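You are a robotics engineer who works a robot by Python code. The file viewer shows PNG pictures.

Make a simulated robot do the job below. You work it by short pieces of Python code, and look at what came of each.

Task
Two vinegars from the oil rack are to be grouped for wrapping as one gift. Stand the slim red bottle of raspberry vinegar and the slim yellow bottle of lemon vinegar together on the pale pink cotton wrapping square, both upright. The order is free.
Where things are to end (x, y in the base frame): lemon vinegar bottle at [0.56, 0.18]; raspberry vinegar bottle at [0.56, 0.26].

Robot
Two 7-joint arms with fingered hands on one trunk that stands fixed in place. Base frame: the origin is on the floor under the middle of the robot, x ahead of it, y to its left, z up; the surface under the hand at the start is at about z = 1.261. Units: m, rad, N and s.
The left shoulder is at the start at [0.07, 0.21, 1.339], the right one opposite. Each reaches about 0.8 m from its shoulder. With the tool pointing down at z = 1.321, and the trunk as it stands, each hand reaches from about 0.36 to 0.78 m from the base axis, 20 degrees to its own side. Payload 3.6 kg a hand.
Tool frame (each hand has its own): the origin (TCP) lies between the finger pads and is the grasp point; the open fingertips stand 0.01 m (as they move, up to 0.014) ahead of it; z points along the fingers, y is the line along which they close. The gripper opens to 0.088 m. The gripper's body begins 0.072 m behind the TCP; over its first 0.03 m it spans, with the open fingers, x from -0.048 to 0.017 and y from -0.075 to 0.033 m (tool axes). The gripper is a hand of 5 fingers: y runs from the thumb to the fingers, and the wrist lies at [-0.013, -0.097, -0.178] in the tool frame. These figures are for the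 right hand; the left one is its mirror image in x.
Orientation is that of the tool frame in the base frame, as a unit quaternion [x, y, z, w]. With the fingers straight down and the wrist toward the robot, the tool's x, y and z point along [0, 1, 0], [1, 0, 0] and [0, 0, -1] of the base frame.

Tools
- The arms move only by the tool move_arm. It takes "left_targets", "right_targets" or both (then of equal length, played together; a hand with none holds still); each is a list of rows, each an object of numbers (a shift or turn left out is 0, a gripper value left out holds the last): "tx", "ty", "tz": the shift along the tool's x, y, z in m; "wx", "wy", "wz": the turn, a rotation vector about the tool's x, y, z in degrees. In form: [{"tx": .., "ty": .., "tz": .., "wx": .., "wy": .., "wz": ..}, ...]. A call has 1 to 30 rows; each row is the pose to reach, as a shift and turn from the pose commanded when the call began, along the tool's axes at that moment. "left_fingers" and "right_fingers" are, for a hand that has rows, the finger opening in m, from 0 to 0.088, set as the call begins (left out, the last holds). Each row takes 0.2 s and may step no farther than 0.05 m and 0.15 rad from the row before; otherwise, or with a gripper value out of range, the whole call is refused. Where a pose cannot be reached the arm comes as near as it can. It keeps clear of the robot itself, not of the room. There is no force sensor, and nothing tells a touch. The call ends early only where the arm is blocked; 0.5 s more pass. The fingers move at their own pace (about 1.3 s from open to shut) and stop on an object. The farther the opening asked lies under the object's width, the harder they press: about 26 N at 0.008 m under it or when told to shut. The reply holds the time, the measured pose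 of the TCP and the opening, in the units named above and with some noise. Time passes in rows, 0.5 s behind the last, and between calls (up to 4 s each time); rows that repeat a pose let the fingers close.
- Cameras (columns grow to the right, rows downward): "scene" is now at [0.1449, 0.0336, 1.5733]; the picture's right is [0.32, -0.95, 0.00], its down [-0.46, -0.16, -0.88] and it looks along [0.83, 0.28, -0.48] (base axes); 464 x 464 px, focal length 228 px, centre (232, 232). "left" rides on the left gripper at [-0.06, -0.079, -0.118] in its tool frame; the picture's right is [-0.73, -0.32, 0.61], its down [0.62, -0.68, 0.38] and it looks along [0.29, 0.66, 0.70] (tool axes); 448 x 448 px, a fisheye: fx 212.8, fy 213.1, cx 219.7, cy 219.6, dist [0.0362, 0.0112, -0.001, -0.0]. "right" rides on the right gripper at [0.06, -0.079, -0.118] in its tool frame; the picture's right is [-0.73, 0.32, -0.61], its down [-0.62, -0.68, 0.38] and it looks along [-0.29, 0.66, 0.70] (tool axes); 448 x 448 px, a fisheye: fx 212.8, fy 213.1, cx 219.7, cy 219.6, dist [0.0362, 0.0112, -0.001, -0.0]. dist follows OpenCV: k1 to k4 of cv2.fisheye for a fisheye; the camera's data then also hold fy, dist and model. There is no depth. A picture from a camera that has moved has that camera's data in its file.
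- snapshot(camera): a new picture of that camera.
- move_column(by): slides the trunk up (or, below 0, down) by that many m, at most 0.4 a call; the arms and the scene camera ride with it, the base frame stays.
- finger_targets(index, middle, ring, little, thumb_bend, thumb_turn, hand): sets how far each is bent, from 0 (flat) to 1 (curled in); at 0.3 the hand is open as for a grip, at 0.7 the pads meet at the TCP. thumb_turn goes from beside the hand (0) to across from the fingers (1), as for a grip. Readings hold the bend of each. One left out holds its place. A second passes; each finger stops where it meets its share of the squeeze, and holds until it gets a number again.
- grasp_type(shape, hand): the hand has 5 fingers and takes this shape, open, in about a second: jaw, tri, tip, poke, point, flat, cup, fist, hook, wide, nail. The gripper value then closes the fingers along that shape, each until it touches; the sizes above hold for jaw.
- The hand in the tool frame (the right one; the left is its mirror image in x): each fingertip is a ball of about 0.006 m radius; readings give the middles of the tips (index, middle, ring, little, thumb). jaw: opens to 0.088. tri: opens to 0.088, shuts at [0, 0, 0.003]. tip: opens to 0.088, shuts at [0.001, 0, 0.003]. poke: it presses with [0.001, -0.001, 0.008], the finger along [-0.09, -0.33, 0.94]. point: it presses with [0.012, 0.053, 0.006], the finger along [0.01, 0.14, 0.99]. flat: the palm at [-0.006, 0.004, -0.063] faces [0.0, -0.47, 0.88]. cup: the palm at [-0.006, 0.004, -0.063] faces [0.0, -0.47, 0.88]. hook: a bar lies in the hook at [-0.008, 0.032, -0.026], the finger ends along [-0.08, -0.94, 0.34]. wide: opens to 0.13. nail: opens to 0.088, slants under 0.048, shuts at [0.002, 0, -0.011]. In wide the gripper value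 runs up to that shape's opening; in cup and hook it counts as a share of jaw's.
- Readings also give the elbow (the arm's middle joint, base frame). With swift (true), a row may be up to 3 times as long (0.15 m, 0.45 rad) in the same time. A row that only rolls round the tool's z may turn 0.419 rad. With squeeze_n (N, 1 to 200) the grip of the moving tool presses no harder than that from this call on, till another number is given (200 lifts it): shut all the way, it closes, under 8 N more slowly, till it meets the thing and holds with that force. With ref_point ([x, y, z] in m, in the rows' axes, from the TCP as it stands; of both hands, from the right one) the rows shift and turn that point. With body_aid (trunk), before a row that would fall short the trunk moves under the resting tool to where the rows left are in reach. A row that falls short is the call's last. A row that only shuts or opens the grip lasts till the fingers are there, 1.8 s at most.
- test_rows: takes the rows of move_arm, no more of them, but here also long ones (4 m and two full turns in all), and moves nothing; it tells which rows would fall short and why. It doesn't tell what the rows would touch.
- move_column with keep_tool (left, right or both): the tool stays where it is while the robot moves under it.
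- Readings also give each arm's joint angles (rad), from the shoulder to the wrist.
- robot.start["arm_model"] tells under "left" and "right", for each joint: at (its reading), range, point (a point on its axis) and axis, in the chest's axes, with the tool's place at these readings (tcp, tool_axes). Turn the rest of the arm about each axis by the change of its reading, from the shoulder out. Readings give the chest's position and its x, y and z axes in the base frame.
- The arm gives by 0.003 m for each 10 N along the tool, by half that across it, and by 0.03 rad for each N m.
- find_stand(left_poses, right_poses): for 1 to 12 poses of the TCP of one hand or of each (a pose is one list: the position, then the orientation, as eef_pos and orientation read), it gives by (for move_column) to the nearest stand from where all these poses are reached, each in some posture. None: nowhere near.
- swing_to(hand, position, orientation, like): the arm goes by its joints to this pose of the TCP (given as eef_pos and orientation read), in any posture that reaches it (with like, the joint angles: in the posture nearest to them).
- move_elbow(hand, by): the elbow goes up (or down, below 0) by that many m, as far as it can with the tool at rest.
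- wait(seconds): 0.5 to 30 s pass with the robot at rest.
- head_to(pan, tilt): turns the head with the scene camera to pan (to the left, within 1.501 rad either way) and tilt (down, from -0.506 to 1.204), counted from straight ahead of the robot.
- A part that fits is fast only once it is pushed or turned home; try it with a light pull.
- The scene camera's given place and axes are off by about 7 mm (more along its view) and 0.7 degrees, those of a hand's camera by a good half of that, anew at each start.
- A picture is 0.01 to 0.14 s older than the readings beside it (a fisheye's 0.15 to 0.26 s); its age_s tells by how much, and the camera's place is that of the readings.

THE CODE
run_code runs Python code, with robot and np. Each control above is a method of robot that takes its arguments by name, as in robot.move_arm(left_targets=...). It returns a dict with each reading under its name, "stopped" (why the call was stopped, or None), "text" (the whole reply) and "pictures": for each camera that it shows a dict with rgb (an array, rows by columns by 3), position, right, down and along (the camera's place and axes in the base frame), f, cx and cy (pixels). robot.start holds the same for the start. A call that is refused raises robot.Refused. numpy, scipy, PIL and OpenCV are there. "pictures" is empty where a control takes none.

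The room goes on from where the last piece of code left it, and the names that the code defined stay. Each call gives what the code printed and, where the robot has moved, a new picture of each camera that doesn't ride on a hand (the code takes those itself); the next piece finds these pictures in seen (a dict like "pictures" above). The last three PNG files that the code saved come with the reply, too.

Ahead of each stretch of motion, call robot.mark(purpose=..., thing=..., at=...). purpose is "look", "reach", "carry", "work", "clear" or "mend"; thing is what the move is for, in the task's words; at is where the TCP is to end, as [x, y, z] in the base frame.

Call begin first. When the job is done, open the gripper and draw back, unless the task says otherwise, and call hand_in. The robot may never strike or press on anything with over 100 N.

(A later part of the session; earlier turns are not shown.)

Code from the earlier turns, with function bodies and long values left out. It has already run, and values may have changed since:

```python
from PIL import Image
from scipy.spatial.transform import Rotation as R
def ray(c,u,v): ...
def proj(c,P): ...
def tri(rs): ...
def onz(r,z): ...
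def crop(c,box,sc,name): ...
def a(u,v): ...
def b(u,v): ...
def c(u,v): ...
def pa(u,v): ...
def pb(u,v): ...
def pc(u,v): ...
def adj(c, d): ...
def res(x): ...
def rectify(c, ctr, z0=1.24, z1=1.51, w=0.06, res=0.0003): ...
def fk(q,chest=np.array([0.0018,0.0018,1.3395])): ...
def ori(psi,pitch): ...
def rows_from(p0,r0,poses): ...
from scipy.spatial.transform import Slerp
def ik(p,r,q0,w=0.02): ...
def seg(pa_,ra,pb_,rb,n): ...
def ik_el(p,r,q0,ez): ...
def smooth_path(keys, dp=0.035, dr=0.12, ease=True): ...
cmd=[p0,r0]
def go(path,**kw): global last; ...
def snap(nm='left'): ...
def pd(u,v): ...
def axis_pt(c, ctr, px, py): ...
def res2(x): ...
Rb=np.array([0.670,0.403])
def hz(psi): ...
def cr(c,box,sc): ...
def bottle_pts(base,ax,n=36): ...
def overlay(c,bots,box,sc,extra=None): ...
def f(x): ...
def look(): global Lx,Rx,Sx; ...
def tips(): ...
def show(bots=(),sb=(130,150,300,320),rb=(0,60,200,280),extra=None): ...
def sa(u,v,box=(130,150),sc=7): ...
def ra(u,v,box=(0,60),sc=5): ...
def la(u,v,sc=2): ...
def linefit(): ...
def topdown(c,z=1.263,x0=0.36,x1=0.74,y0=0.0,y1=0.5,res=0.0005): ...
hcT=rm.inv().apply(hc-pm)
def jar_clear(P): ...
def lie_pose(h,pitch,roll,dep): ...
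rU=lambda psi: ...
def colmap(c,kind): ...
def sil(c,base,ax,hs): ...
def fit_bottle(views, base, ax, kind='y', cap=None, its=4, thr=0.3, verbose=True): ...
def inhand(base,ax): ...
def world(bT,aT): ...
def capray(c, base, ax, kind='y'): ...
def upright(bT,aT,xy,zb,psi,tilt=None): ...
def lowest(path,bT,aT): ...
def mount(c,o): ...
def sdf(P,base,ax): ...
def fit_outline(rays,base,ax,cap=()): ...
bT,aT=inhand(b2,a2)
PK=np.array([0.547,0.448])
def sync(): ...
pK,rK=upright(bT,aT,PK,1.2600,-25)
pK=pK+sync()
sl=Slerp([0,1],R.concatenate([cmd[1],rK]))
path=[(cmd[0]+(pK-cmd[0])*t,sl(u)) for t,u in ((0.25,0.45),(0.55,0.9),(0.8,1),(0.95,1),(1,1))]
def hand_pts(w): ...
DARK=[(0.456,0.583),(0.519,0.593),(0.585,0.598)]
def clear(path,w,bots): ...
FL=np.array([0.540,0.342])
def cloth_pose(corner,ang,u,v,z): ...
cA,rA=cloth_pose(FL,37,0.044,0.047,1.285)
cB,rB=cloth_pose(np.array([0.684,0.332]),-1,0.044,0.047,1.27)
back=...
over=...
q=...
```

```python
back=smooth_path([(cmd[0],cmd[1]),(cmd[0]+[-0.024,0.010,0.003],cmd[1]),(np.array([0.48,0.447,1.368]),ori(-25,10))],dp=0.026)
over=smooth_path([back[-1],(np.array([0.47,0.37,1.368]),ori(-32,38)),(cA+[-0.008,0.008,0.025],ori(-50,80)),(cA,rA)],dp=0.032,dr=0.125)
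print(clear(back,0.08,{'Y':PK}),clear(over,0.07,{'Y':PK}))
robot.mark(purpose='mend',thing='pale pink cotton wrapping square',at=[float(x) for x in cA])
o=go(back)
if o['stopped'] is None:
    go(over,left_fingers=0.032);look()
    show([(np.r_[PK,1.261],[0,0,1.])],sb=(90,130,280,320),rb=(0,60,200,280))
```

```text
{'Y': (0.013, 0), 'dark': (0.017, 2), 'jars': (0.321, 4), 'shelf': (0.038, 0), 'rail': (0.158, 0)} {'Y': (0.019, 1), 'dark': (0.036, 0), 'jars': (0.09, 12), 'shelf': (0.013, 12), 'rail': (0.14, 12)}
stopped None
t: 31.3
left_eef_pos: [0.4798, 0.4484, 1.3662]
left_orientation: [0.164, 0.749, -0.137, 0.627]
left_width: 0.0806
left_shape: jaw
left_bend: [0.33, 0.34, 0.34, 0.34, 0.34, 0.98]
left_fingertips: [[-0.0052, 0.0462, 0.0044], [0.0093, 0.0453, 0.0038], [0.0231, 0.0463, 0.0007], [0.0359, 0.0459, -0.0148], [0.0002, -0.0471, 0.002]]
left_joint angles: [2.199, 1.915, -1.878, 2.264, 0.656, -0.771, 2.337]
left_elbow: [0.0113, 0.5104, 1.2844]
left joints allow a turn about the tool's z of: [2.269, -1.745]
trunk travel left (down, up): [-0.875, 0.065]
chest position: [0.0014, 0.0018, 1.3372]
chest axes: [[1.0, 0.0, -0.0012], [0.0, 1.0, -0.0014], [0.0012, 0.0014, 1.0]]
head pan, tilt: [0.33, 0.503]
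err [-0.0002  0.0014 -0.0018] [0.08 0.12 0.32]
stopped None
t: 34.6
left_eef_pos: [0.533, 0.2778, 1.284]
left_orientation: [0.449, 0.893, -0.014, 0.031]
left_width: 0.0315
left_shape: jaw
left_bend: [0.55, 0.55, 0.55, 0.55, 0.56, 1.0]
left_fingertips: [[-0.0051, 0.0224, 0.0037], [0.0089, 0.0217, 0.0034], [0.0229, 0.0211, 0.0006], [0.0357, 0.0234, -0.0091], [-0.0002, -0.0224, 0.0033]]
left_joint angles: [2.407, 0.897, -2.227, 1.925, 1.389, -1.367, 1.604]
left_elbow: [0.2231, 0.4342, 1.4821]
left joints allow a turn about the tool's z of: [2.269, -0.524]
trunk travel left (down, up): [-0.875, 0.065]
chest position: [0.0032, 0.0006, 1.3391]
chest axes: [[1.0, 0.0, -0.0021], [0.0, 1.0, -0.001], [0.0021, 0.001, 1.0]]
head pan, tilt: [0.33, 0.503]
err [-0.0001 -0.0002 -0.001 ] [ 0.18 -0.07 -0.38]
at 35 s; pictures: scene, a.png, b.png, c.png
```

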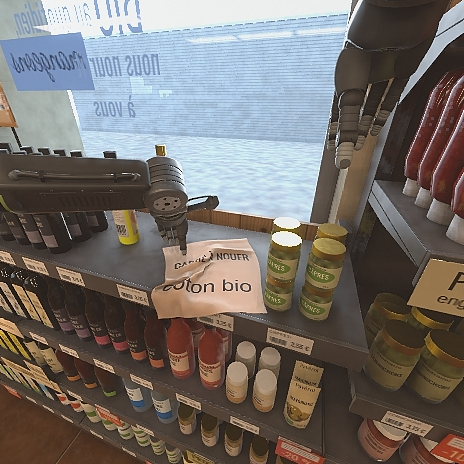

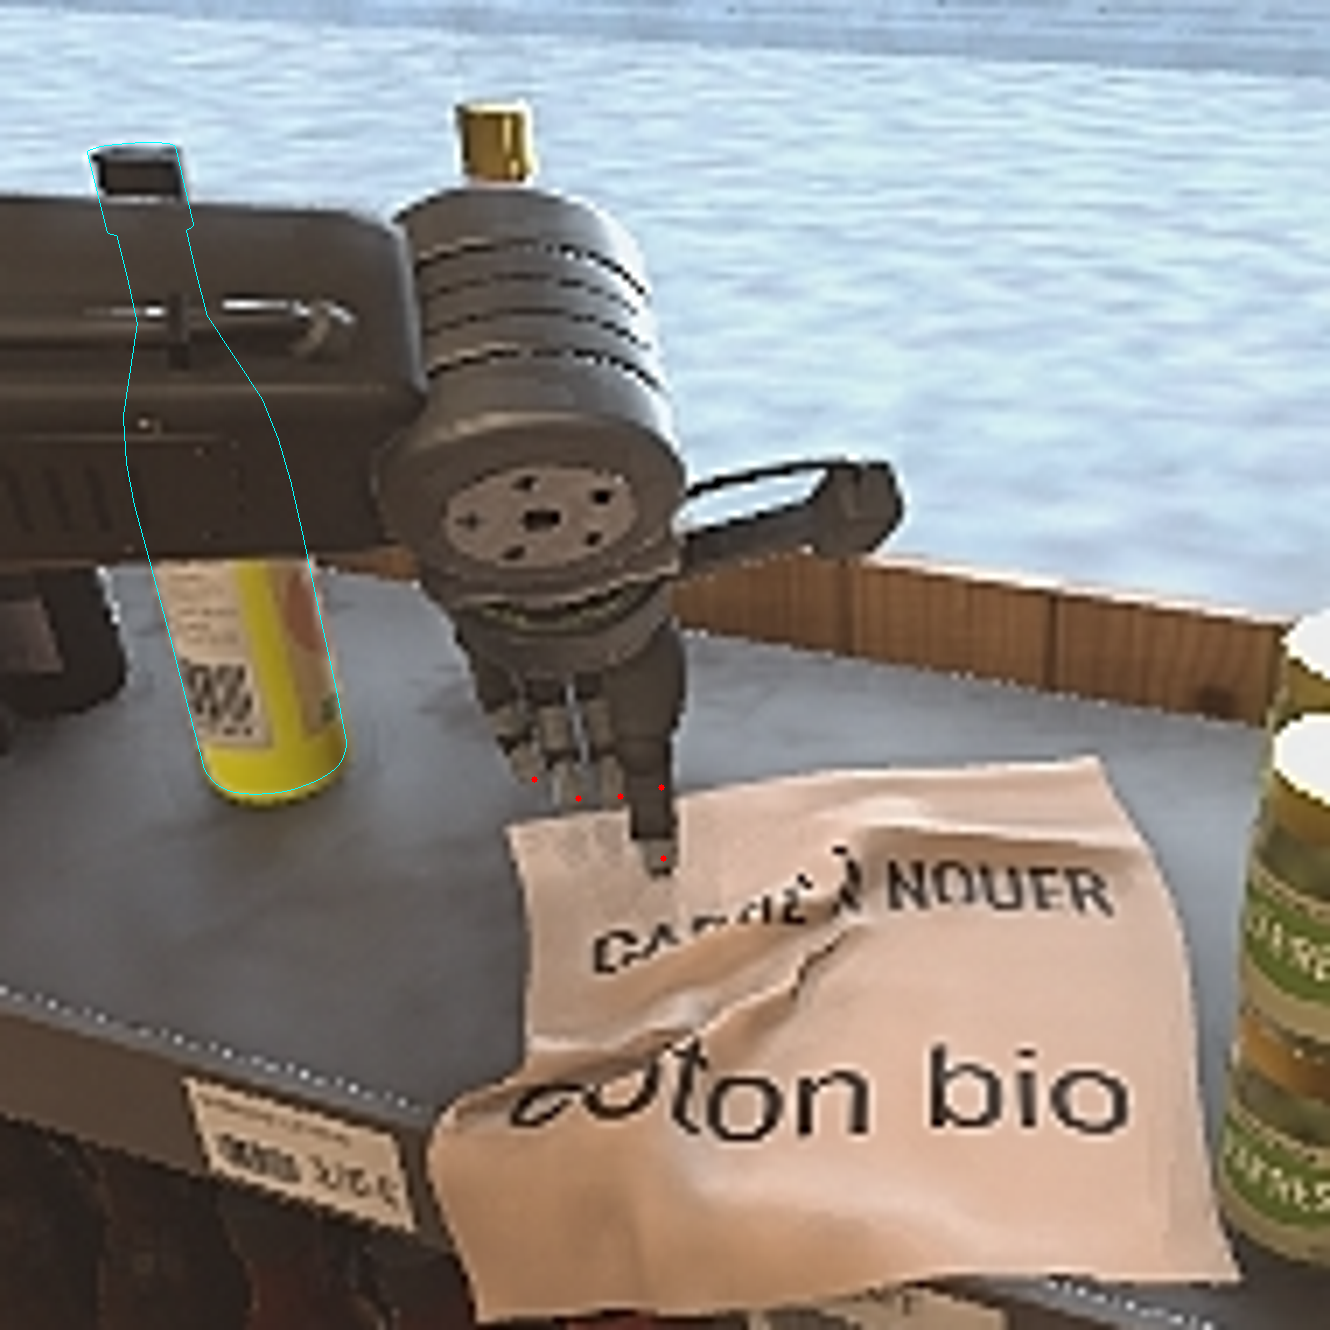

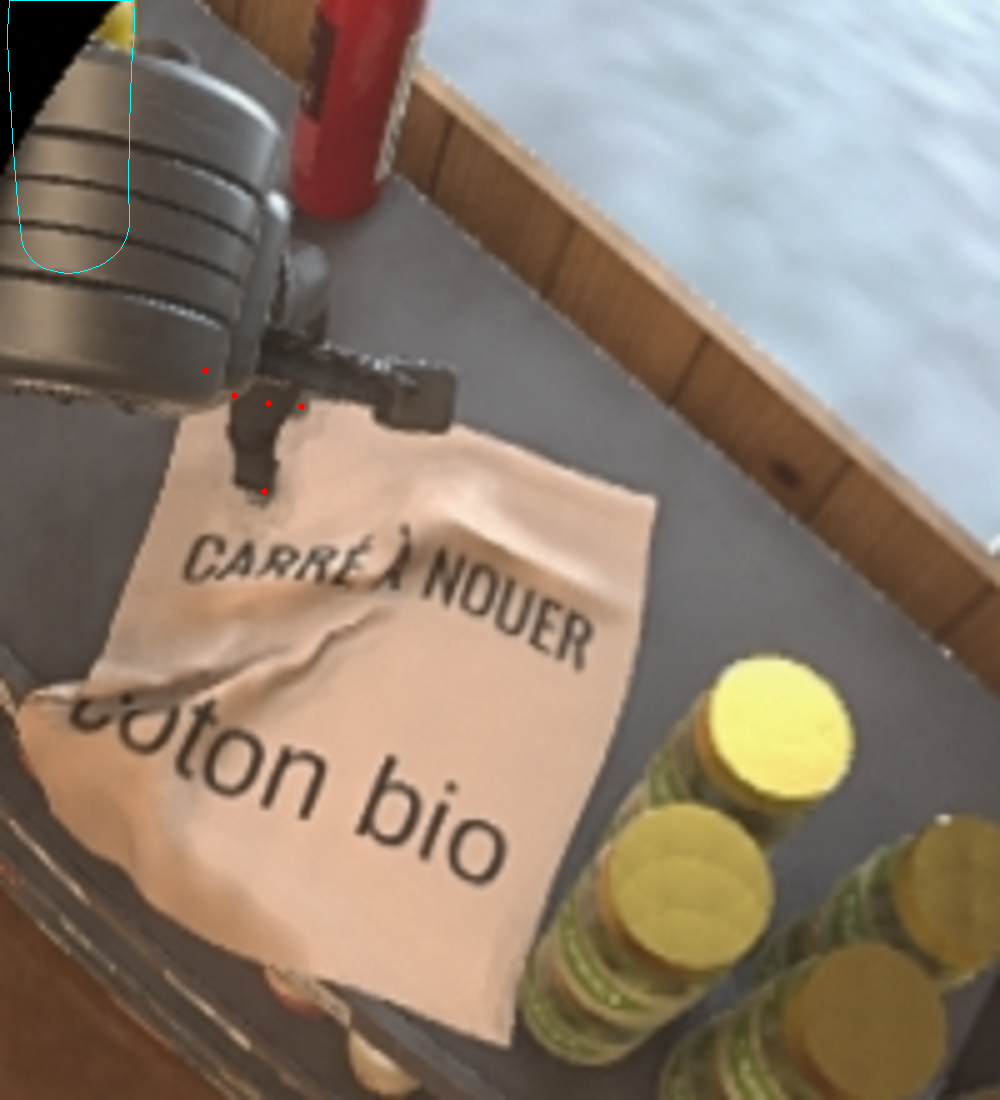

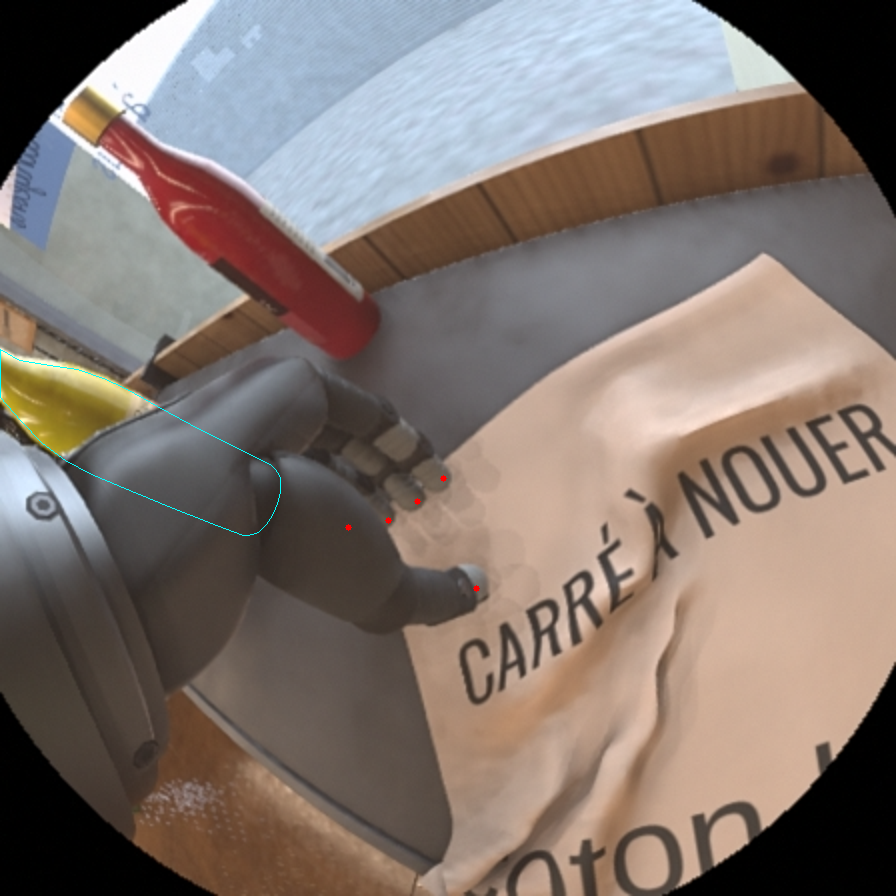

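```python
zc=1.2700
robot.mark(purpose='mend',thing='pale pink cotton wrapping square',at=[float(cA[0]),float(cA[1]),zc])
go([(np.r_[cA[:2],z],rA) for z in (1.279,1.274,1.271,zc)])
print(tips().round(4));look();show([],sb=(130,190,280,320),rb=(0,100,170,290))
```

```text
stopped None
t: 35.5
left_eef_pos: [0.533, 0.2783, 1.2708]
left_orientation: [0.447, 0.894, -0.015, 0.031]
left_width: 0.0318
left_shape: jaw
left_bend: [0.55, 0.56, 0.55, 0.55, 0.56, 1.0]
left_fingertips: [[-0.0051, 0.0224, 0.0037], [0.0089, 0.0217, 0.0034], [0.0229, 0.0211, 0.0006], [0.0357, 0.0234, -0.0091], [0.0005, -0.0226, 0.0029]]
left_joint angles: [2.405, 0.897, -2.262, 1.948, 1.367, -1.337, 1.635]
left_elbow: [0.2241, 0.4374, 1.4797]
left joints allow a turn about the tool's z of: [2.269, -0.698]
trunk travel left (down, up): [-0.875, 0.065]
chest position: [0.0022, 0.0021, 1.3382]
chest axes: [[1.0, 0.0, -0.0019], [0.0, 1.0, -0.0009], [0.0019, 0.0009, 1.0]]
head pan, tilt: [0.33, 0.503]
err [-0.0001  0.0003  0.0008] [ 0.07 -0.01 -0.13]
[[0.5541 0.2875 1.2675]
 [0.5452 0.2982 1.2668]
 [0.5362 0.3092 1.2686]
 [0.53   0.3213 1.2774]
 [0.5147 0.265  1.2679]]
at 35 s; pictures: scene, a.png, b.png, c.png
```

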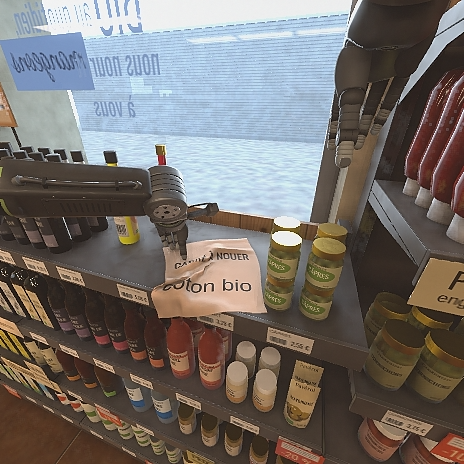

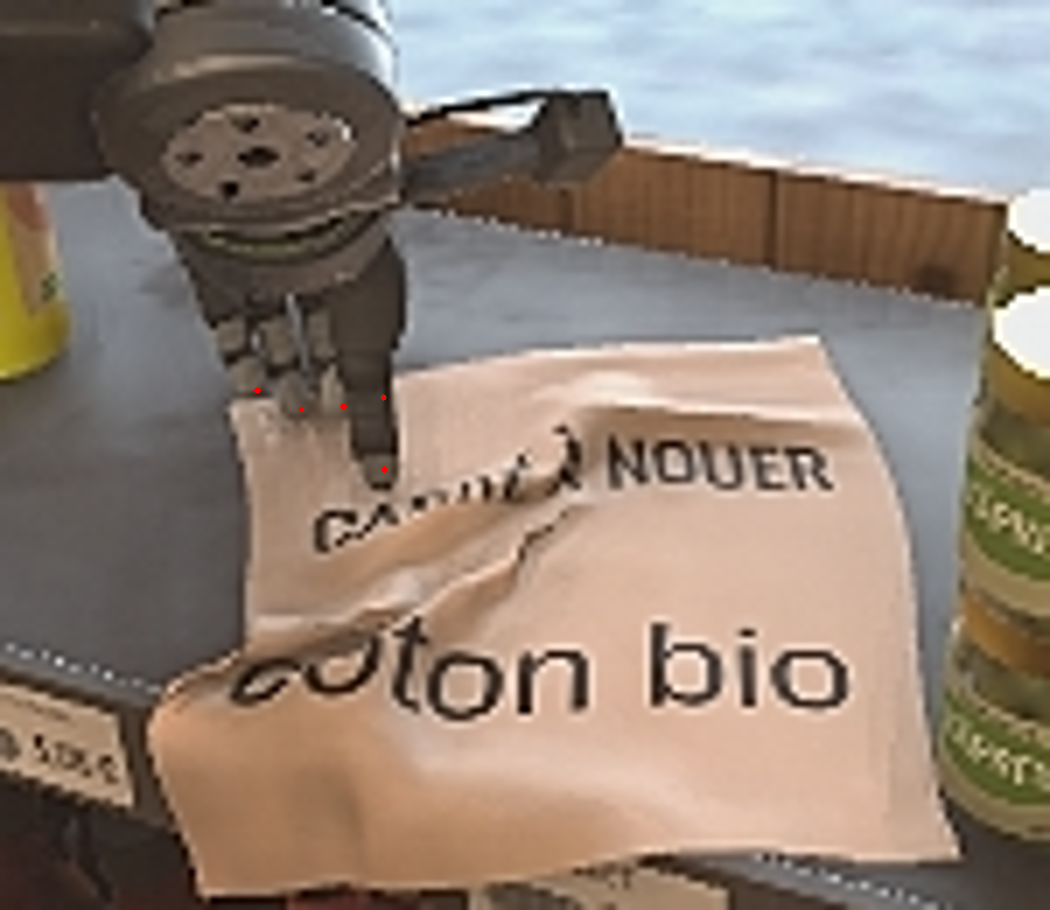

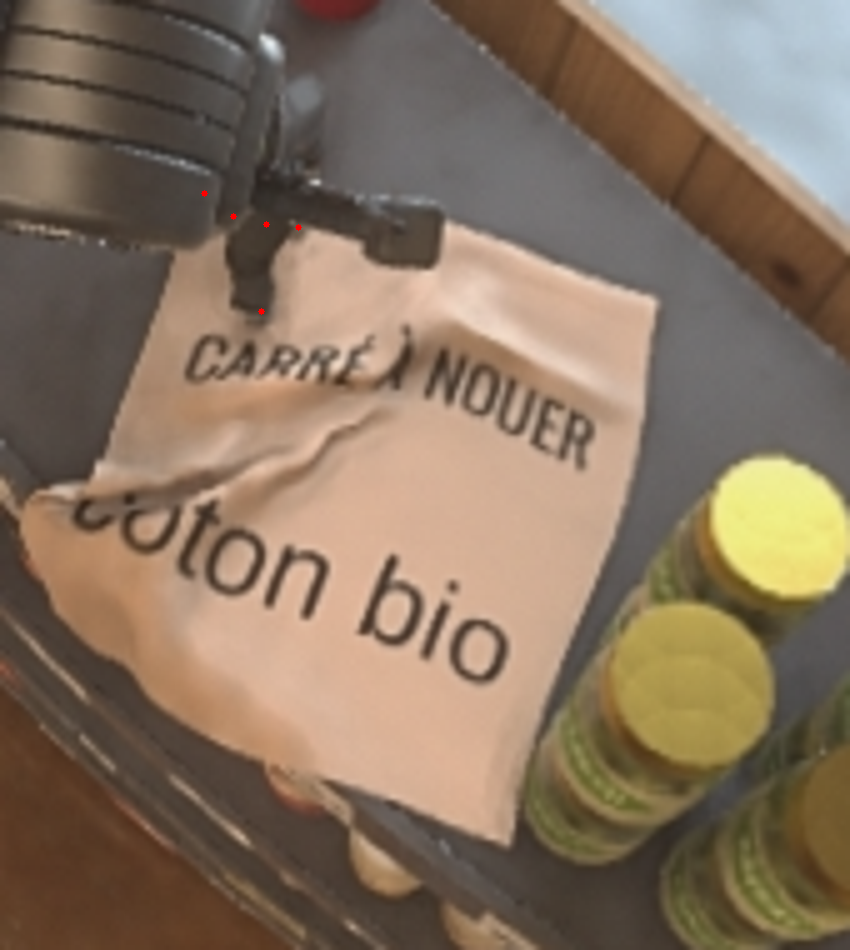

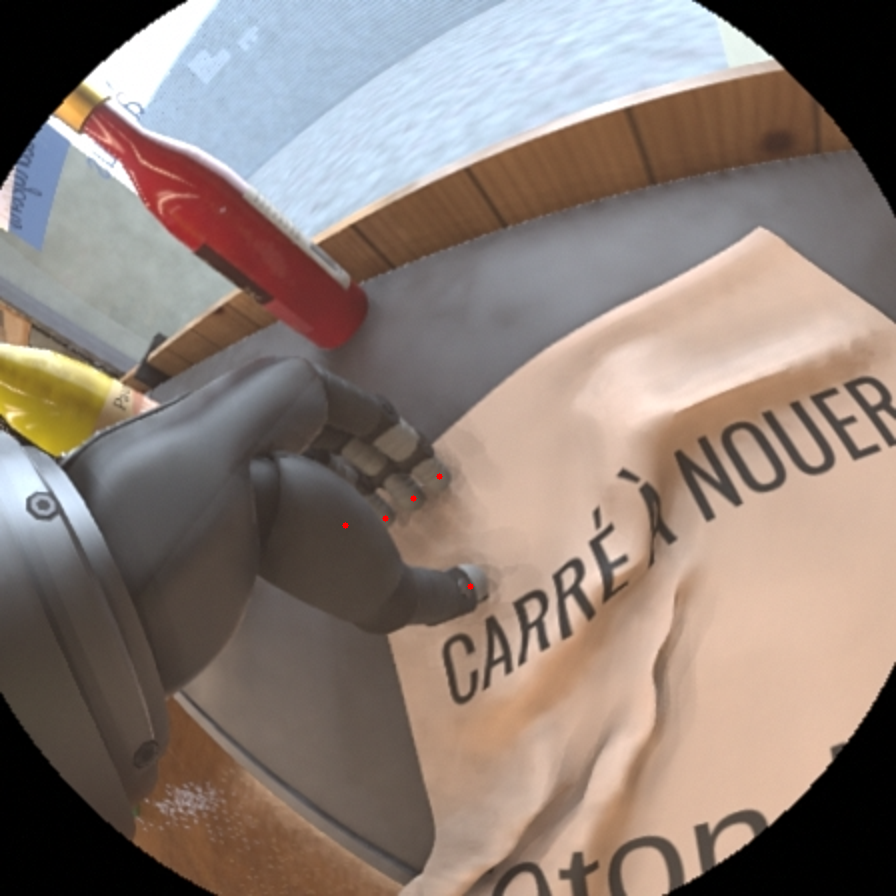

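```python
zc=1.2685
def arc(t):
    p=cA[:2]+(cB[:2]-cA[:2])*t+np.array([-0.0007,0.01])*4*t*(1-t)
    return np.r_[p,zc],ori(37-38*t-90,86)
robot.mark(purpose='mend',thing='pale pink cotton wrapping square',at=[float(x) for x in arc(1)[0]])
go([arc(t) for t in (0,0.05,0.14,0.25,0.35,0.42)])
print(tips().round(4));look();show([],sb=(130,190,280,320),rb=(0,100,170,290))
```

```text
stopped None
t: 37.2
left_eef_pos: [0.577, 0.2894, 1.2716]
left_orientation: [0.565, 0.824, -0.017, 0.028]
left_width: 0.0312
left_shape: jaw
left_bend: [0.55, 0.57, 0.55, 0.55, 0.56, 1.0]
left_fingertips: [[-0.0052, 0.0236, 0.0028], [0.0097, 0.021, 0.0038], [0.0229, 0.0211, 0.0006], [0.0357, 0.0234, -0.0091], [0.0005, -0.0226, 0.0029]]
left_joint angles: [2.311, 0.916, -2.217, 1.758, 1.405, -1.136, 1.227]
left_elbow: [0.2328, 0.4374, 1.4649]
left joints allow a turn about the tool's z of: [1.745, -0.873]
trunk travel left (down, up): [-0.875, 0.065]
chest position: [0.0003, 0.0008, 1.3386]
chest axes: [[1.0, 0.0, -0.0007], [0.0, 1.0, -0.0003], [0.0007, 0.0003, 1.0]]
head pan, tilt: [0.33, 0.503]
err [-0.     -0.0016  0.0031] [ 0.31 -0.1   0.09]
[[0.601  0.2929 1.2692]
 [0.5932 0.3058 1.2672]
 [0.5885 0.3183 1.2696]
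 [0.5857 0.3316 1.2784]
 [0.5558 0.2815 1.2686]]
at 37 s; pictures: scene, a.png, b.png, c.png
```

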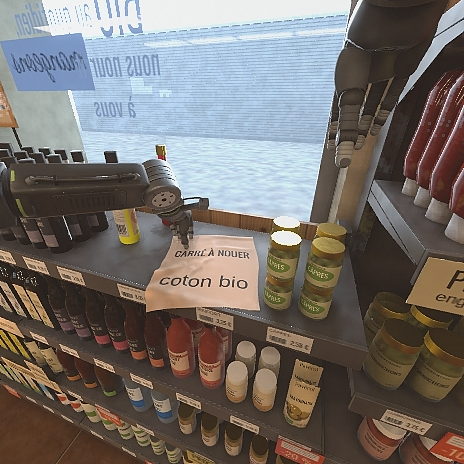

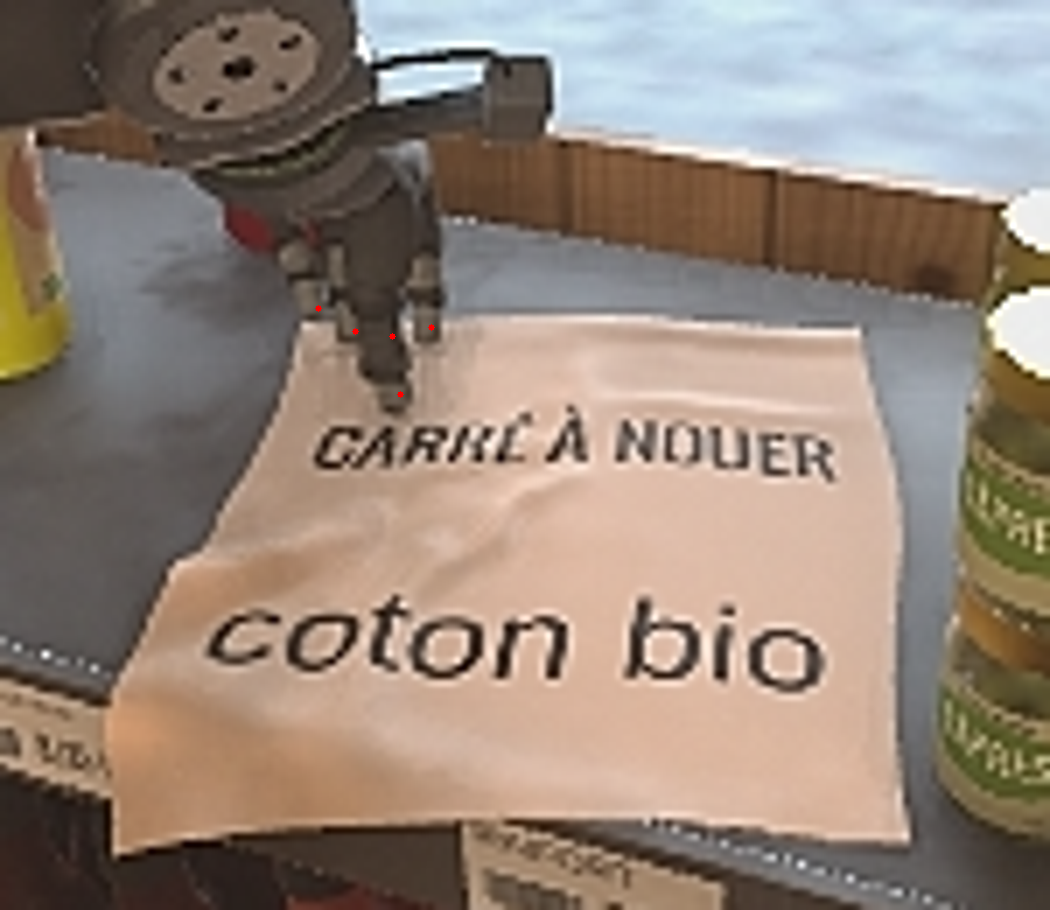

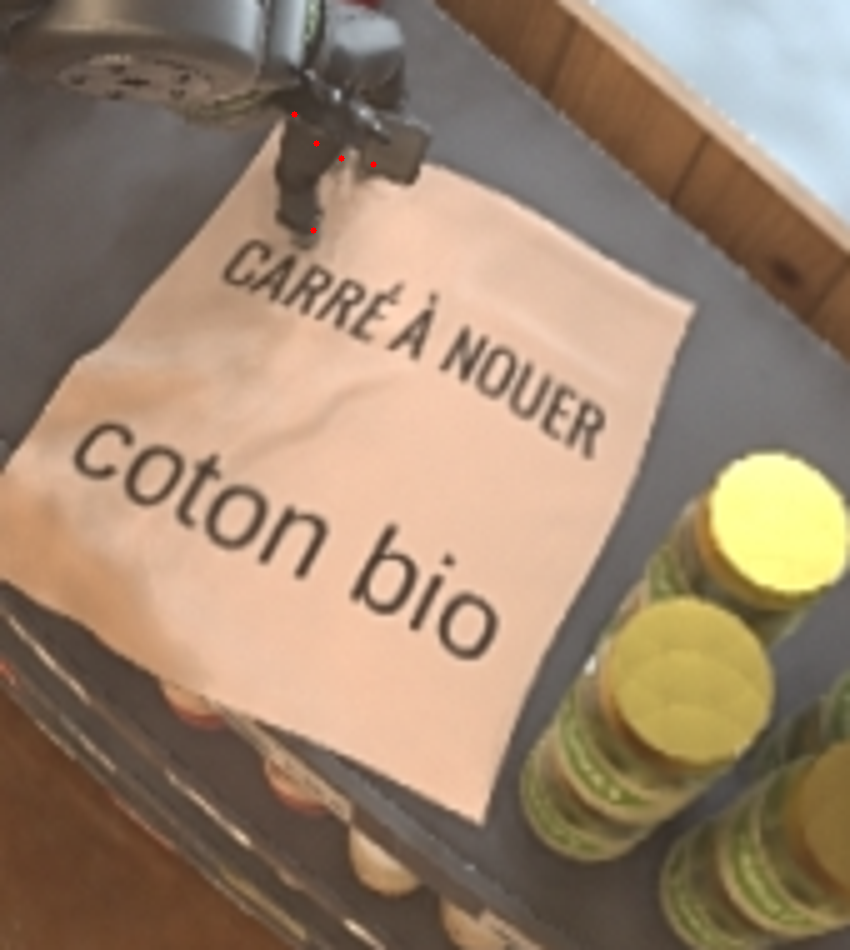

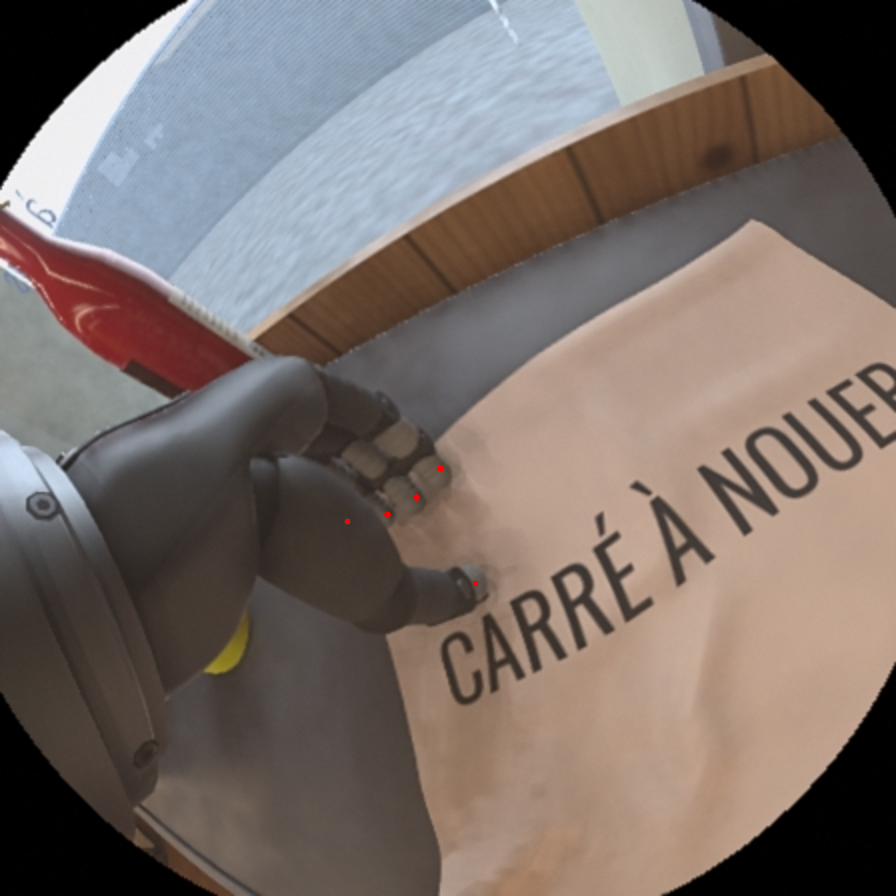

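```python
zc=1.269
go([arc(t) for t in (0.48,0.58,0.69,0.8,0.9,0.97,1.0)])
print(tips().round(4));look();show([],sb=(110,180,280,320),rb=(0,90,170,280))
Image.fromarray(np.hstack([topdown(Sx,x0=0.34,y1=0.45),topdown(Lx,x0=0.34,y1=0.45)])).save('c.png')
```

```text
stopped None
t: 39.1
left_eef_pos: [0.639, 0.2858, 1.2727]
left_orientation: [0.713, 0.701, -0.023, 0.024]
left_width: 0.0307
left_shape: jaw
left_bend: [0.56, 0.56, 0.55, 0.55, 0.56, 1.0]
left_fingertips: [[-0.005, 0.023, 0.0039], [0.0097, 0.021, 0.0038], [0.0229, 0.0211, 0.0006], [0.0357, 0.0234, -0.0091], [0.0001, -0.0223, 0.0037]]
left_joint angles: [2.117, 0.834, -2.073, 1.407, 1.66, -0.953, 0.572]
left_elbow: [0.2692, 0.42, 1.445]
left joints allow a turn about the tool's z of: [1.047, -1.222]
trunk travel left (down, up): [-0.875, 0.065]
chest position: [0.0003, 0.0013, 1.3387]
chest axes: [[1.0, 0.0001, -0.0007], [-0.0001, 1.0, -0.0008], [0.0007, 0.0008, 1.0]]
head pan, tilt: [0.33, 0.503]
err [-0.0002  0.      0.0037] [ 0.19 -0.12  0.03]
[[0.6619 0.2802 1.2692]
 [0.6602 0.2949 1.2683]
 [0.6605 0.3082 1.2706]
 [0.663  0.3216 1.2795]
 [0.6167 0.286  1.269 ]]
at 39 s; pictures: scene, a.png, b.png, c.png
```

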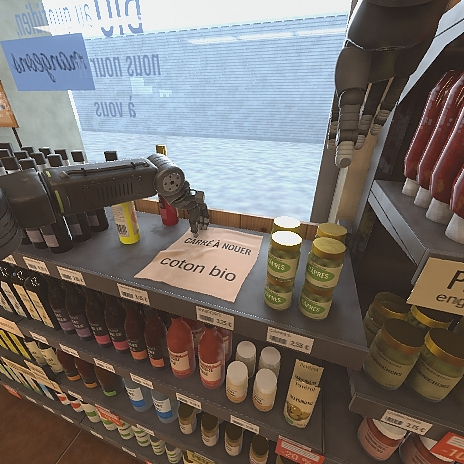

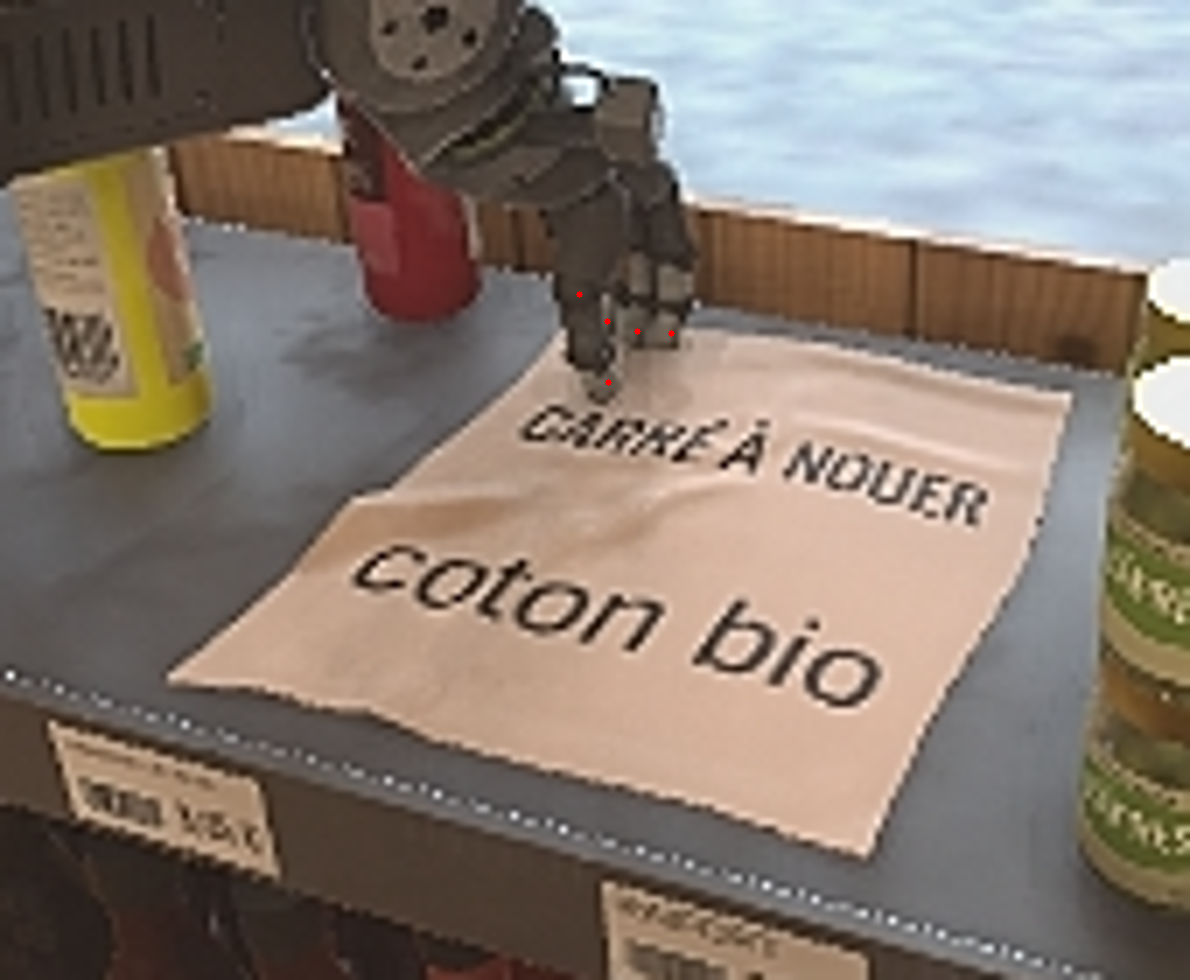

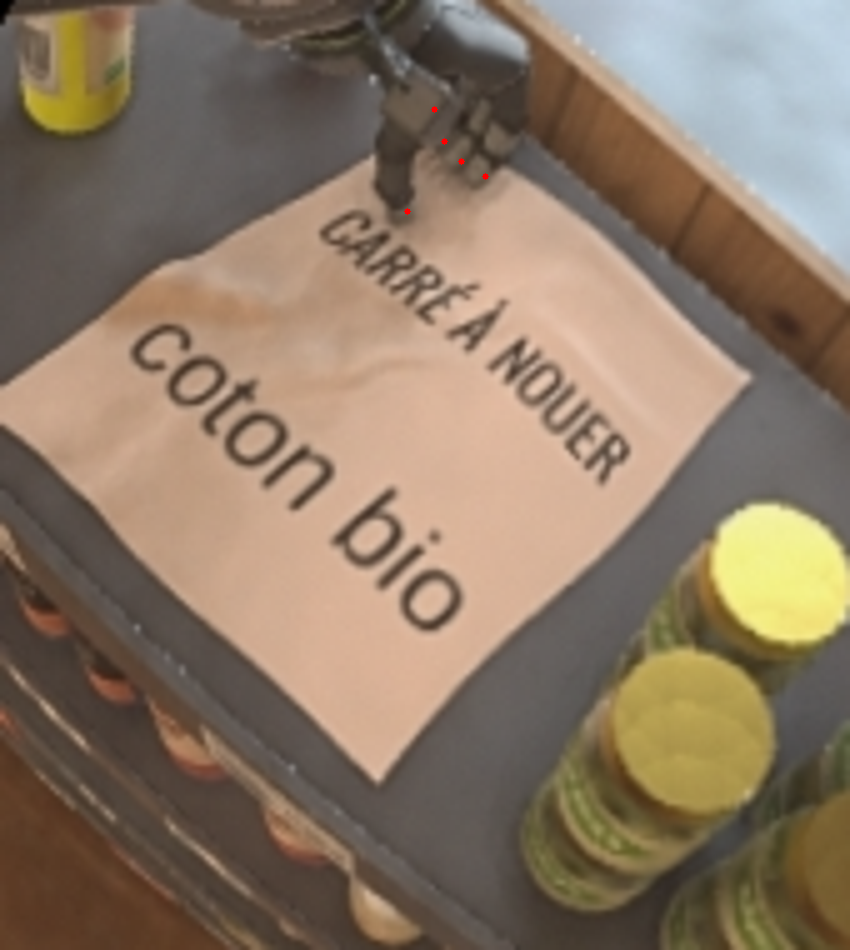

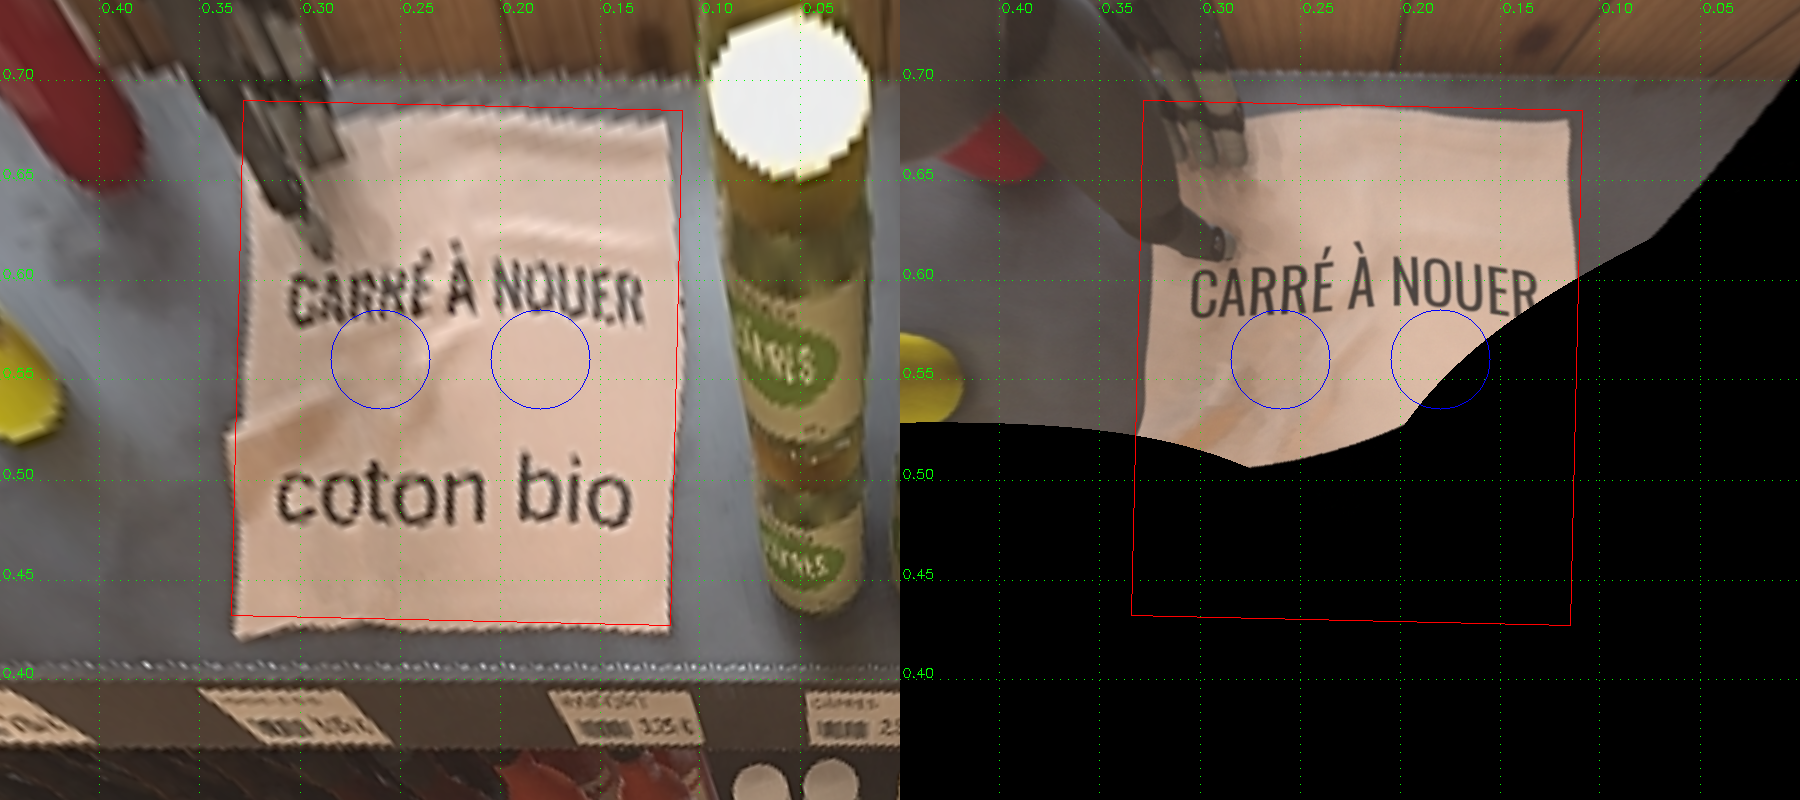

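```python
PIT=8
rY=ori(-25,PIT);gY=np.r_[PK,1.361]+0.004*hz(-25)
pre=np.array([0.478,0.445,1.368])
c0=cmd[0].copy()
path=[(c0+[0,0,0.006],cmd[1])]+smooth_path([(c0+[0,0,0.006],cmd[1]),(c0+[-0.012,0,0.03],ori(-87,84)),(np.array([0.53,0.295,1.345]),ori(-50,68)),(np.array([0.47,0.37,1.368]),ori(-32,36)),(pre,rY)],dp=0.034,dr=0.125)
pP,rP=np.array([0.563,0.177,1.363]),ori(-48,PIT)
rest=[(gY,rY),(gY+[0,0,0.04],rY),(pP+[0,0,0.04],rP),(pP,rP),(pP-0.07*hz(-48),rP),(np.array([0.60,0.43,1.37]),ori(-22,PIT)),(np.r_[Rb,1.361],ori(-22,PIT)),(np.array([0.56,0.26,1.39]),ori(-55,PIT)),(np.array([0.56,0.26,1.36]),ori(-55,PIT))]
print(len(path),clear(path,0.08,{'Y':PK,'R':Rb}))
t=robot.test_rows(left_targets=rows_from(cmd[0],cmd[1],path+rest))['text'].split('\n')[0];print(t)
q=np.array(last['left_joint angles'])
for i,(p,r) in enumerate(path):
    q,e=ik(p,r,q)
    if i%3==0: print('  ',p.round(3),q.round(2),round(e,3),fk(q)[2][3].round(2),fk(q)[2][5].round(2))
pp,rr=path[-1]
for p,r in rest:
    for p_,r_ in seg(pp,rr,p,r,6): q,e=ik(p_,r_,q)
    pp,rr=p,r;print(p.round(3),q.round(2),round(e,3),fk(q)[2][3].round(2),fk(q)[2][5].round(2))
```

```text
18 {'Y': (0.018, 14), 'R': (0.029, 2), 'dark': (0.028, 17), 'jars': (0.141, 0), 'shelf': (0.003, 0), 'rail': (0.026, 0)}
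every row is in reach
   [0.639 0.286 1.275] [ 2.11  0.83 -2.07  1.39  1.67 -0.96  0.56] 0.0 [0.27 0.42 1.44] [0.54 0.31 1.45]
   [0.597 0.287 1.32 ] [ 2.29  0.93 -2.1   1.6   1.58 -1.09  0.98] 0.0 [0.23 0.44 1.46] [0.49 0.31 1.49]
   [0.546 0.292 1.339] [ 2.43  1.05 -2.13  1.87  1.43 -1.26  1.5 ] 0.0 [0.19 0.46 1.46] [0.43 0.29 1.5 ]
   [0.497 0.317 1.358] [ 2.56  1.31 -2.1   2.14  1.28 -1.35  1.86] 0.0 [0.14 0.5  1.42] [0.35 0.32 1.5 ]
   [0.47  0.368 1.368] [ 2.6   1.66 -2.07  2.3   1.07 -1.3   1.99] 0.0 [0.08 0.52 1.33] [0.29 0.37 1.46]
   [0.473 0.423 1.368] [ 2.61  1.94 -2.14  2.31  0.8  -0.99  2.1 ] 0.0 [0.04 0.51 1.26] [0.27 0.42 1.4 ]
[0.551 0.446 1.361] [ 2.74  1.74 -2.52  2.06  0.47 -0.71  2.5 ] 0.0 [0.08 0.52 1.3 ] [0.35 0.43 1.37]
[0.551 0.446 1.401] [ 2.77  1.68 -2.45  2.03  0.61 -0.76  2.42] 0.0 [0.09 0.52 1.32] [0.35 0.43 1.41]
[0.563 0.177 1.403] [ 2.19  1.15 -2.    2.24  0.4  -0.85  3.  ] 0.0 [0.2  0.48 1.42] [0.37 0.24 1.42]
[0.563 0.177 1.363] [ 1.9   1.19 -1.82  2.27  0.26 -0.88  3.  ] 0.0 [0.21 0.48 1.38] [0.37 0.24 1.38]
[0.516 0.229 1.363] [ 1.95  1.46 -1.82  2.4   0.34 -0.76  2.86] 0.0 [0.13 0.51 1.36] [0.33 0.3  1.38]
[0.6  0.43 1.37] [ 1.94  1.47 -1.84  1.94  0.33 -0.76  2.81] 0.0 [0.13 0.51 1.35] [0.4  0.41 1.38]
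[0.67  0.403 1.361] [ 1.87  1.22 -1.84  1.72  0.26 -0.76  2.94] 0.0 [0.2  0.49 1.37] [0.47 0.38 1.37]
[0.56 0.26 1.39] [ 2.04  1.43 -1.87  2.12  0.68 -0.44  2.52] 0.0 [0.14 0.51 1.37] [0.38 0.35 1.4 ]
[0.56 0.26 1.36] [ 1.95  1.44 -1.87  2.13  0.48 -0.4   2.68] 0.0 [0.13 0.51 1.36] [0.38 0.35 1.37]
at 39 s; pictures: scene
```

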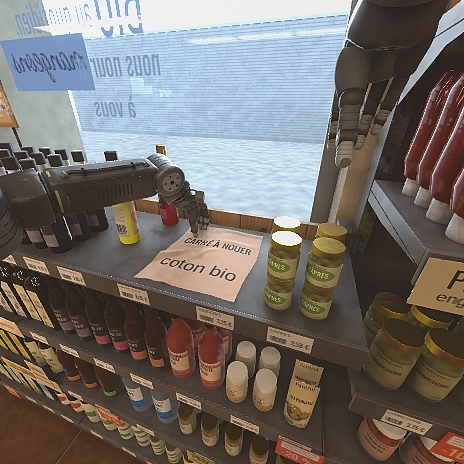

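```python
robot.mark(purpose='reach',thing='lemon vinegar bottle',at=[float(x) for x in pre])
go(path[:2])
go(path[2:],left_fingers=0.08)
look()
b2,a2=fit_bottle([Sx,Lx],np.r_[PK,1.261],np.array([0,0,1.]))
show([(np.r_[PK,1.261],[0,0,1.])],sb=(80,130,280,320),rb=(0,0,170,280))
Image.fromarray(np.hstack([rectify(Sx,PK,z0=1.23),rectify(Lx,PK,z0=1.23),rectify(Sx,Rb,z0=1.23),rectify(Rx,Rb,z0=1.23)])).save('b.png')
```

```text
stopped None
t: 40.2
left_eef_pos: [0.6328, 0.2854, 1.2893]
left_orientation: [0.697, 0.716, -0.031, 0.03]
left_width: 0.0312
left_shape: jaw
left_bend: [0.56, 0.55, 0.55, 0.55, 0.56, 1.0]
left_fingertips: [[-0.005, 0.023, 0.0039], [0.0095, 0.0219, 0.0045], [0.0229, 0.0211, 0.0006], [0.0357, 0.0234, -0.0091], [0.0001, -0.0223, 0.0037]]
left_joint angles: [2.154, 0.846, -2.059, 1.426, 1.658, -1.004, 0.627]
left_elbow: [0.2627, 0.4233, 1.45]
left joints allow a turn about the tool's z of: [1.222, -1.222]
trunk travel left (down, up): [-0.875, 0.065]
chest position: [0.0024, 0.0017, 1.3372]
chest axes: [[1.0, 0.0, -0.0021], [0.0, 1.0, -0.0009], [0.0021, 0.0009, 1.0]]
head pan, tilt: [0.33, 0.503]
err [ 0.0011 -0.0004 -0.0028] [0.31 0.15 0.07]
stopped None
t: 44.1
left_eef_pos: [0.4768, 0.4446, 1.3671]
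left_orientation: [0.165, 0.738, -0.142, 0.639]
left_width: 0.0796
left_shape: jaw
left_bend: [0.33, 0.34, 0.33, 0.34, 0.35, 0.98]
left_fingertips: [[-0.0052, 0.0455, 0.0038], [0.0089, 0.0452, 0.0043], [0.0245, 0.0465, 0.0], [0.0366, 0.0463, -0.0151], [0.0, -0.0466, 0.0014]]
left_joint angles: [2.539, 1.997, -2.14, 2.279, 0.665, -0.829, 2.215]
left_elbow: [0.0251, 0.5015, 1.2454]
left joints allow a turn about the tool's z of: [2.269, -1.745]
trunk travel left (down, up): [-0.875, 0.065]
chest position: [0.0021, 0.003, 1.3399]
chest axes: [[1.0, 0.0, -0.0013], [0.0, 1.0, -0.0014], [0.0013, 0.0014, 1.0]]
head pan, tilt: [0.33, 0.503]
err [-0.0012 -0.0004 -0.0009] [ 0.17  0.19 -0.14]
edges [13, 0] median res 0.0011 base [0.5586 0.4514 1.1471] axis [-0.06   0.017  0.998]
at 44 s; pictures: scene, a.png, c.png, b.png
```

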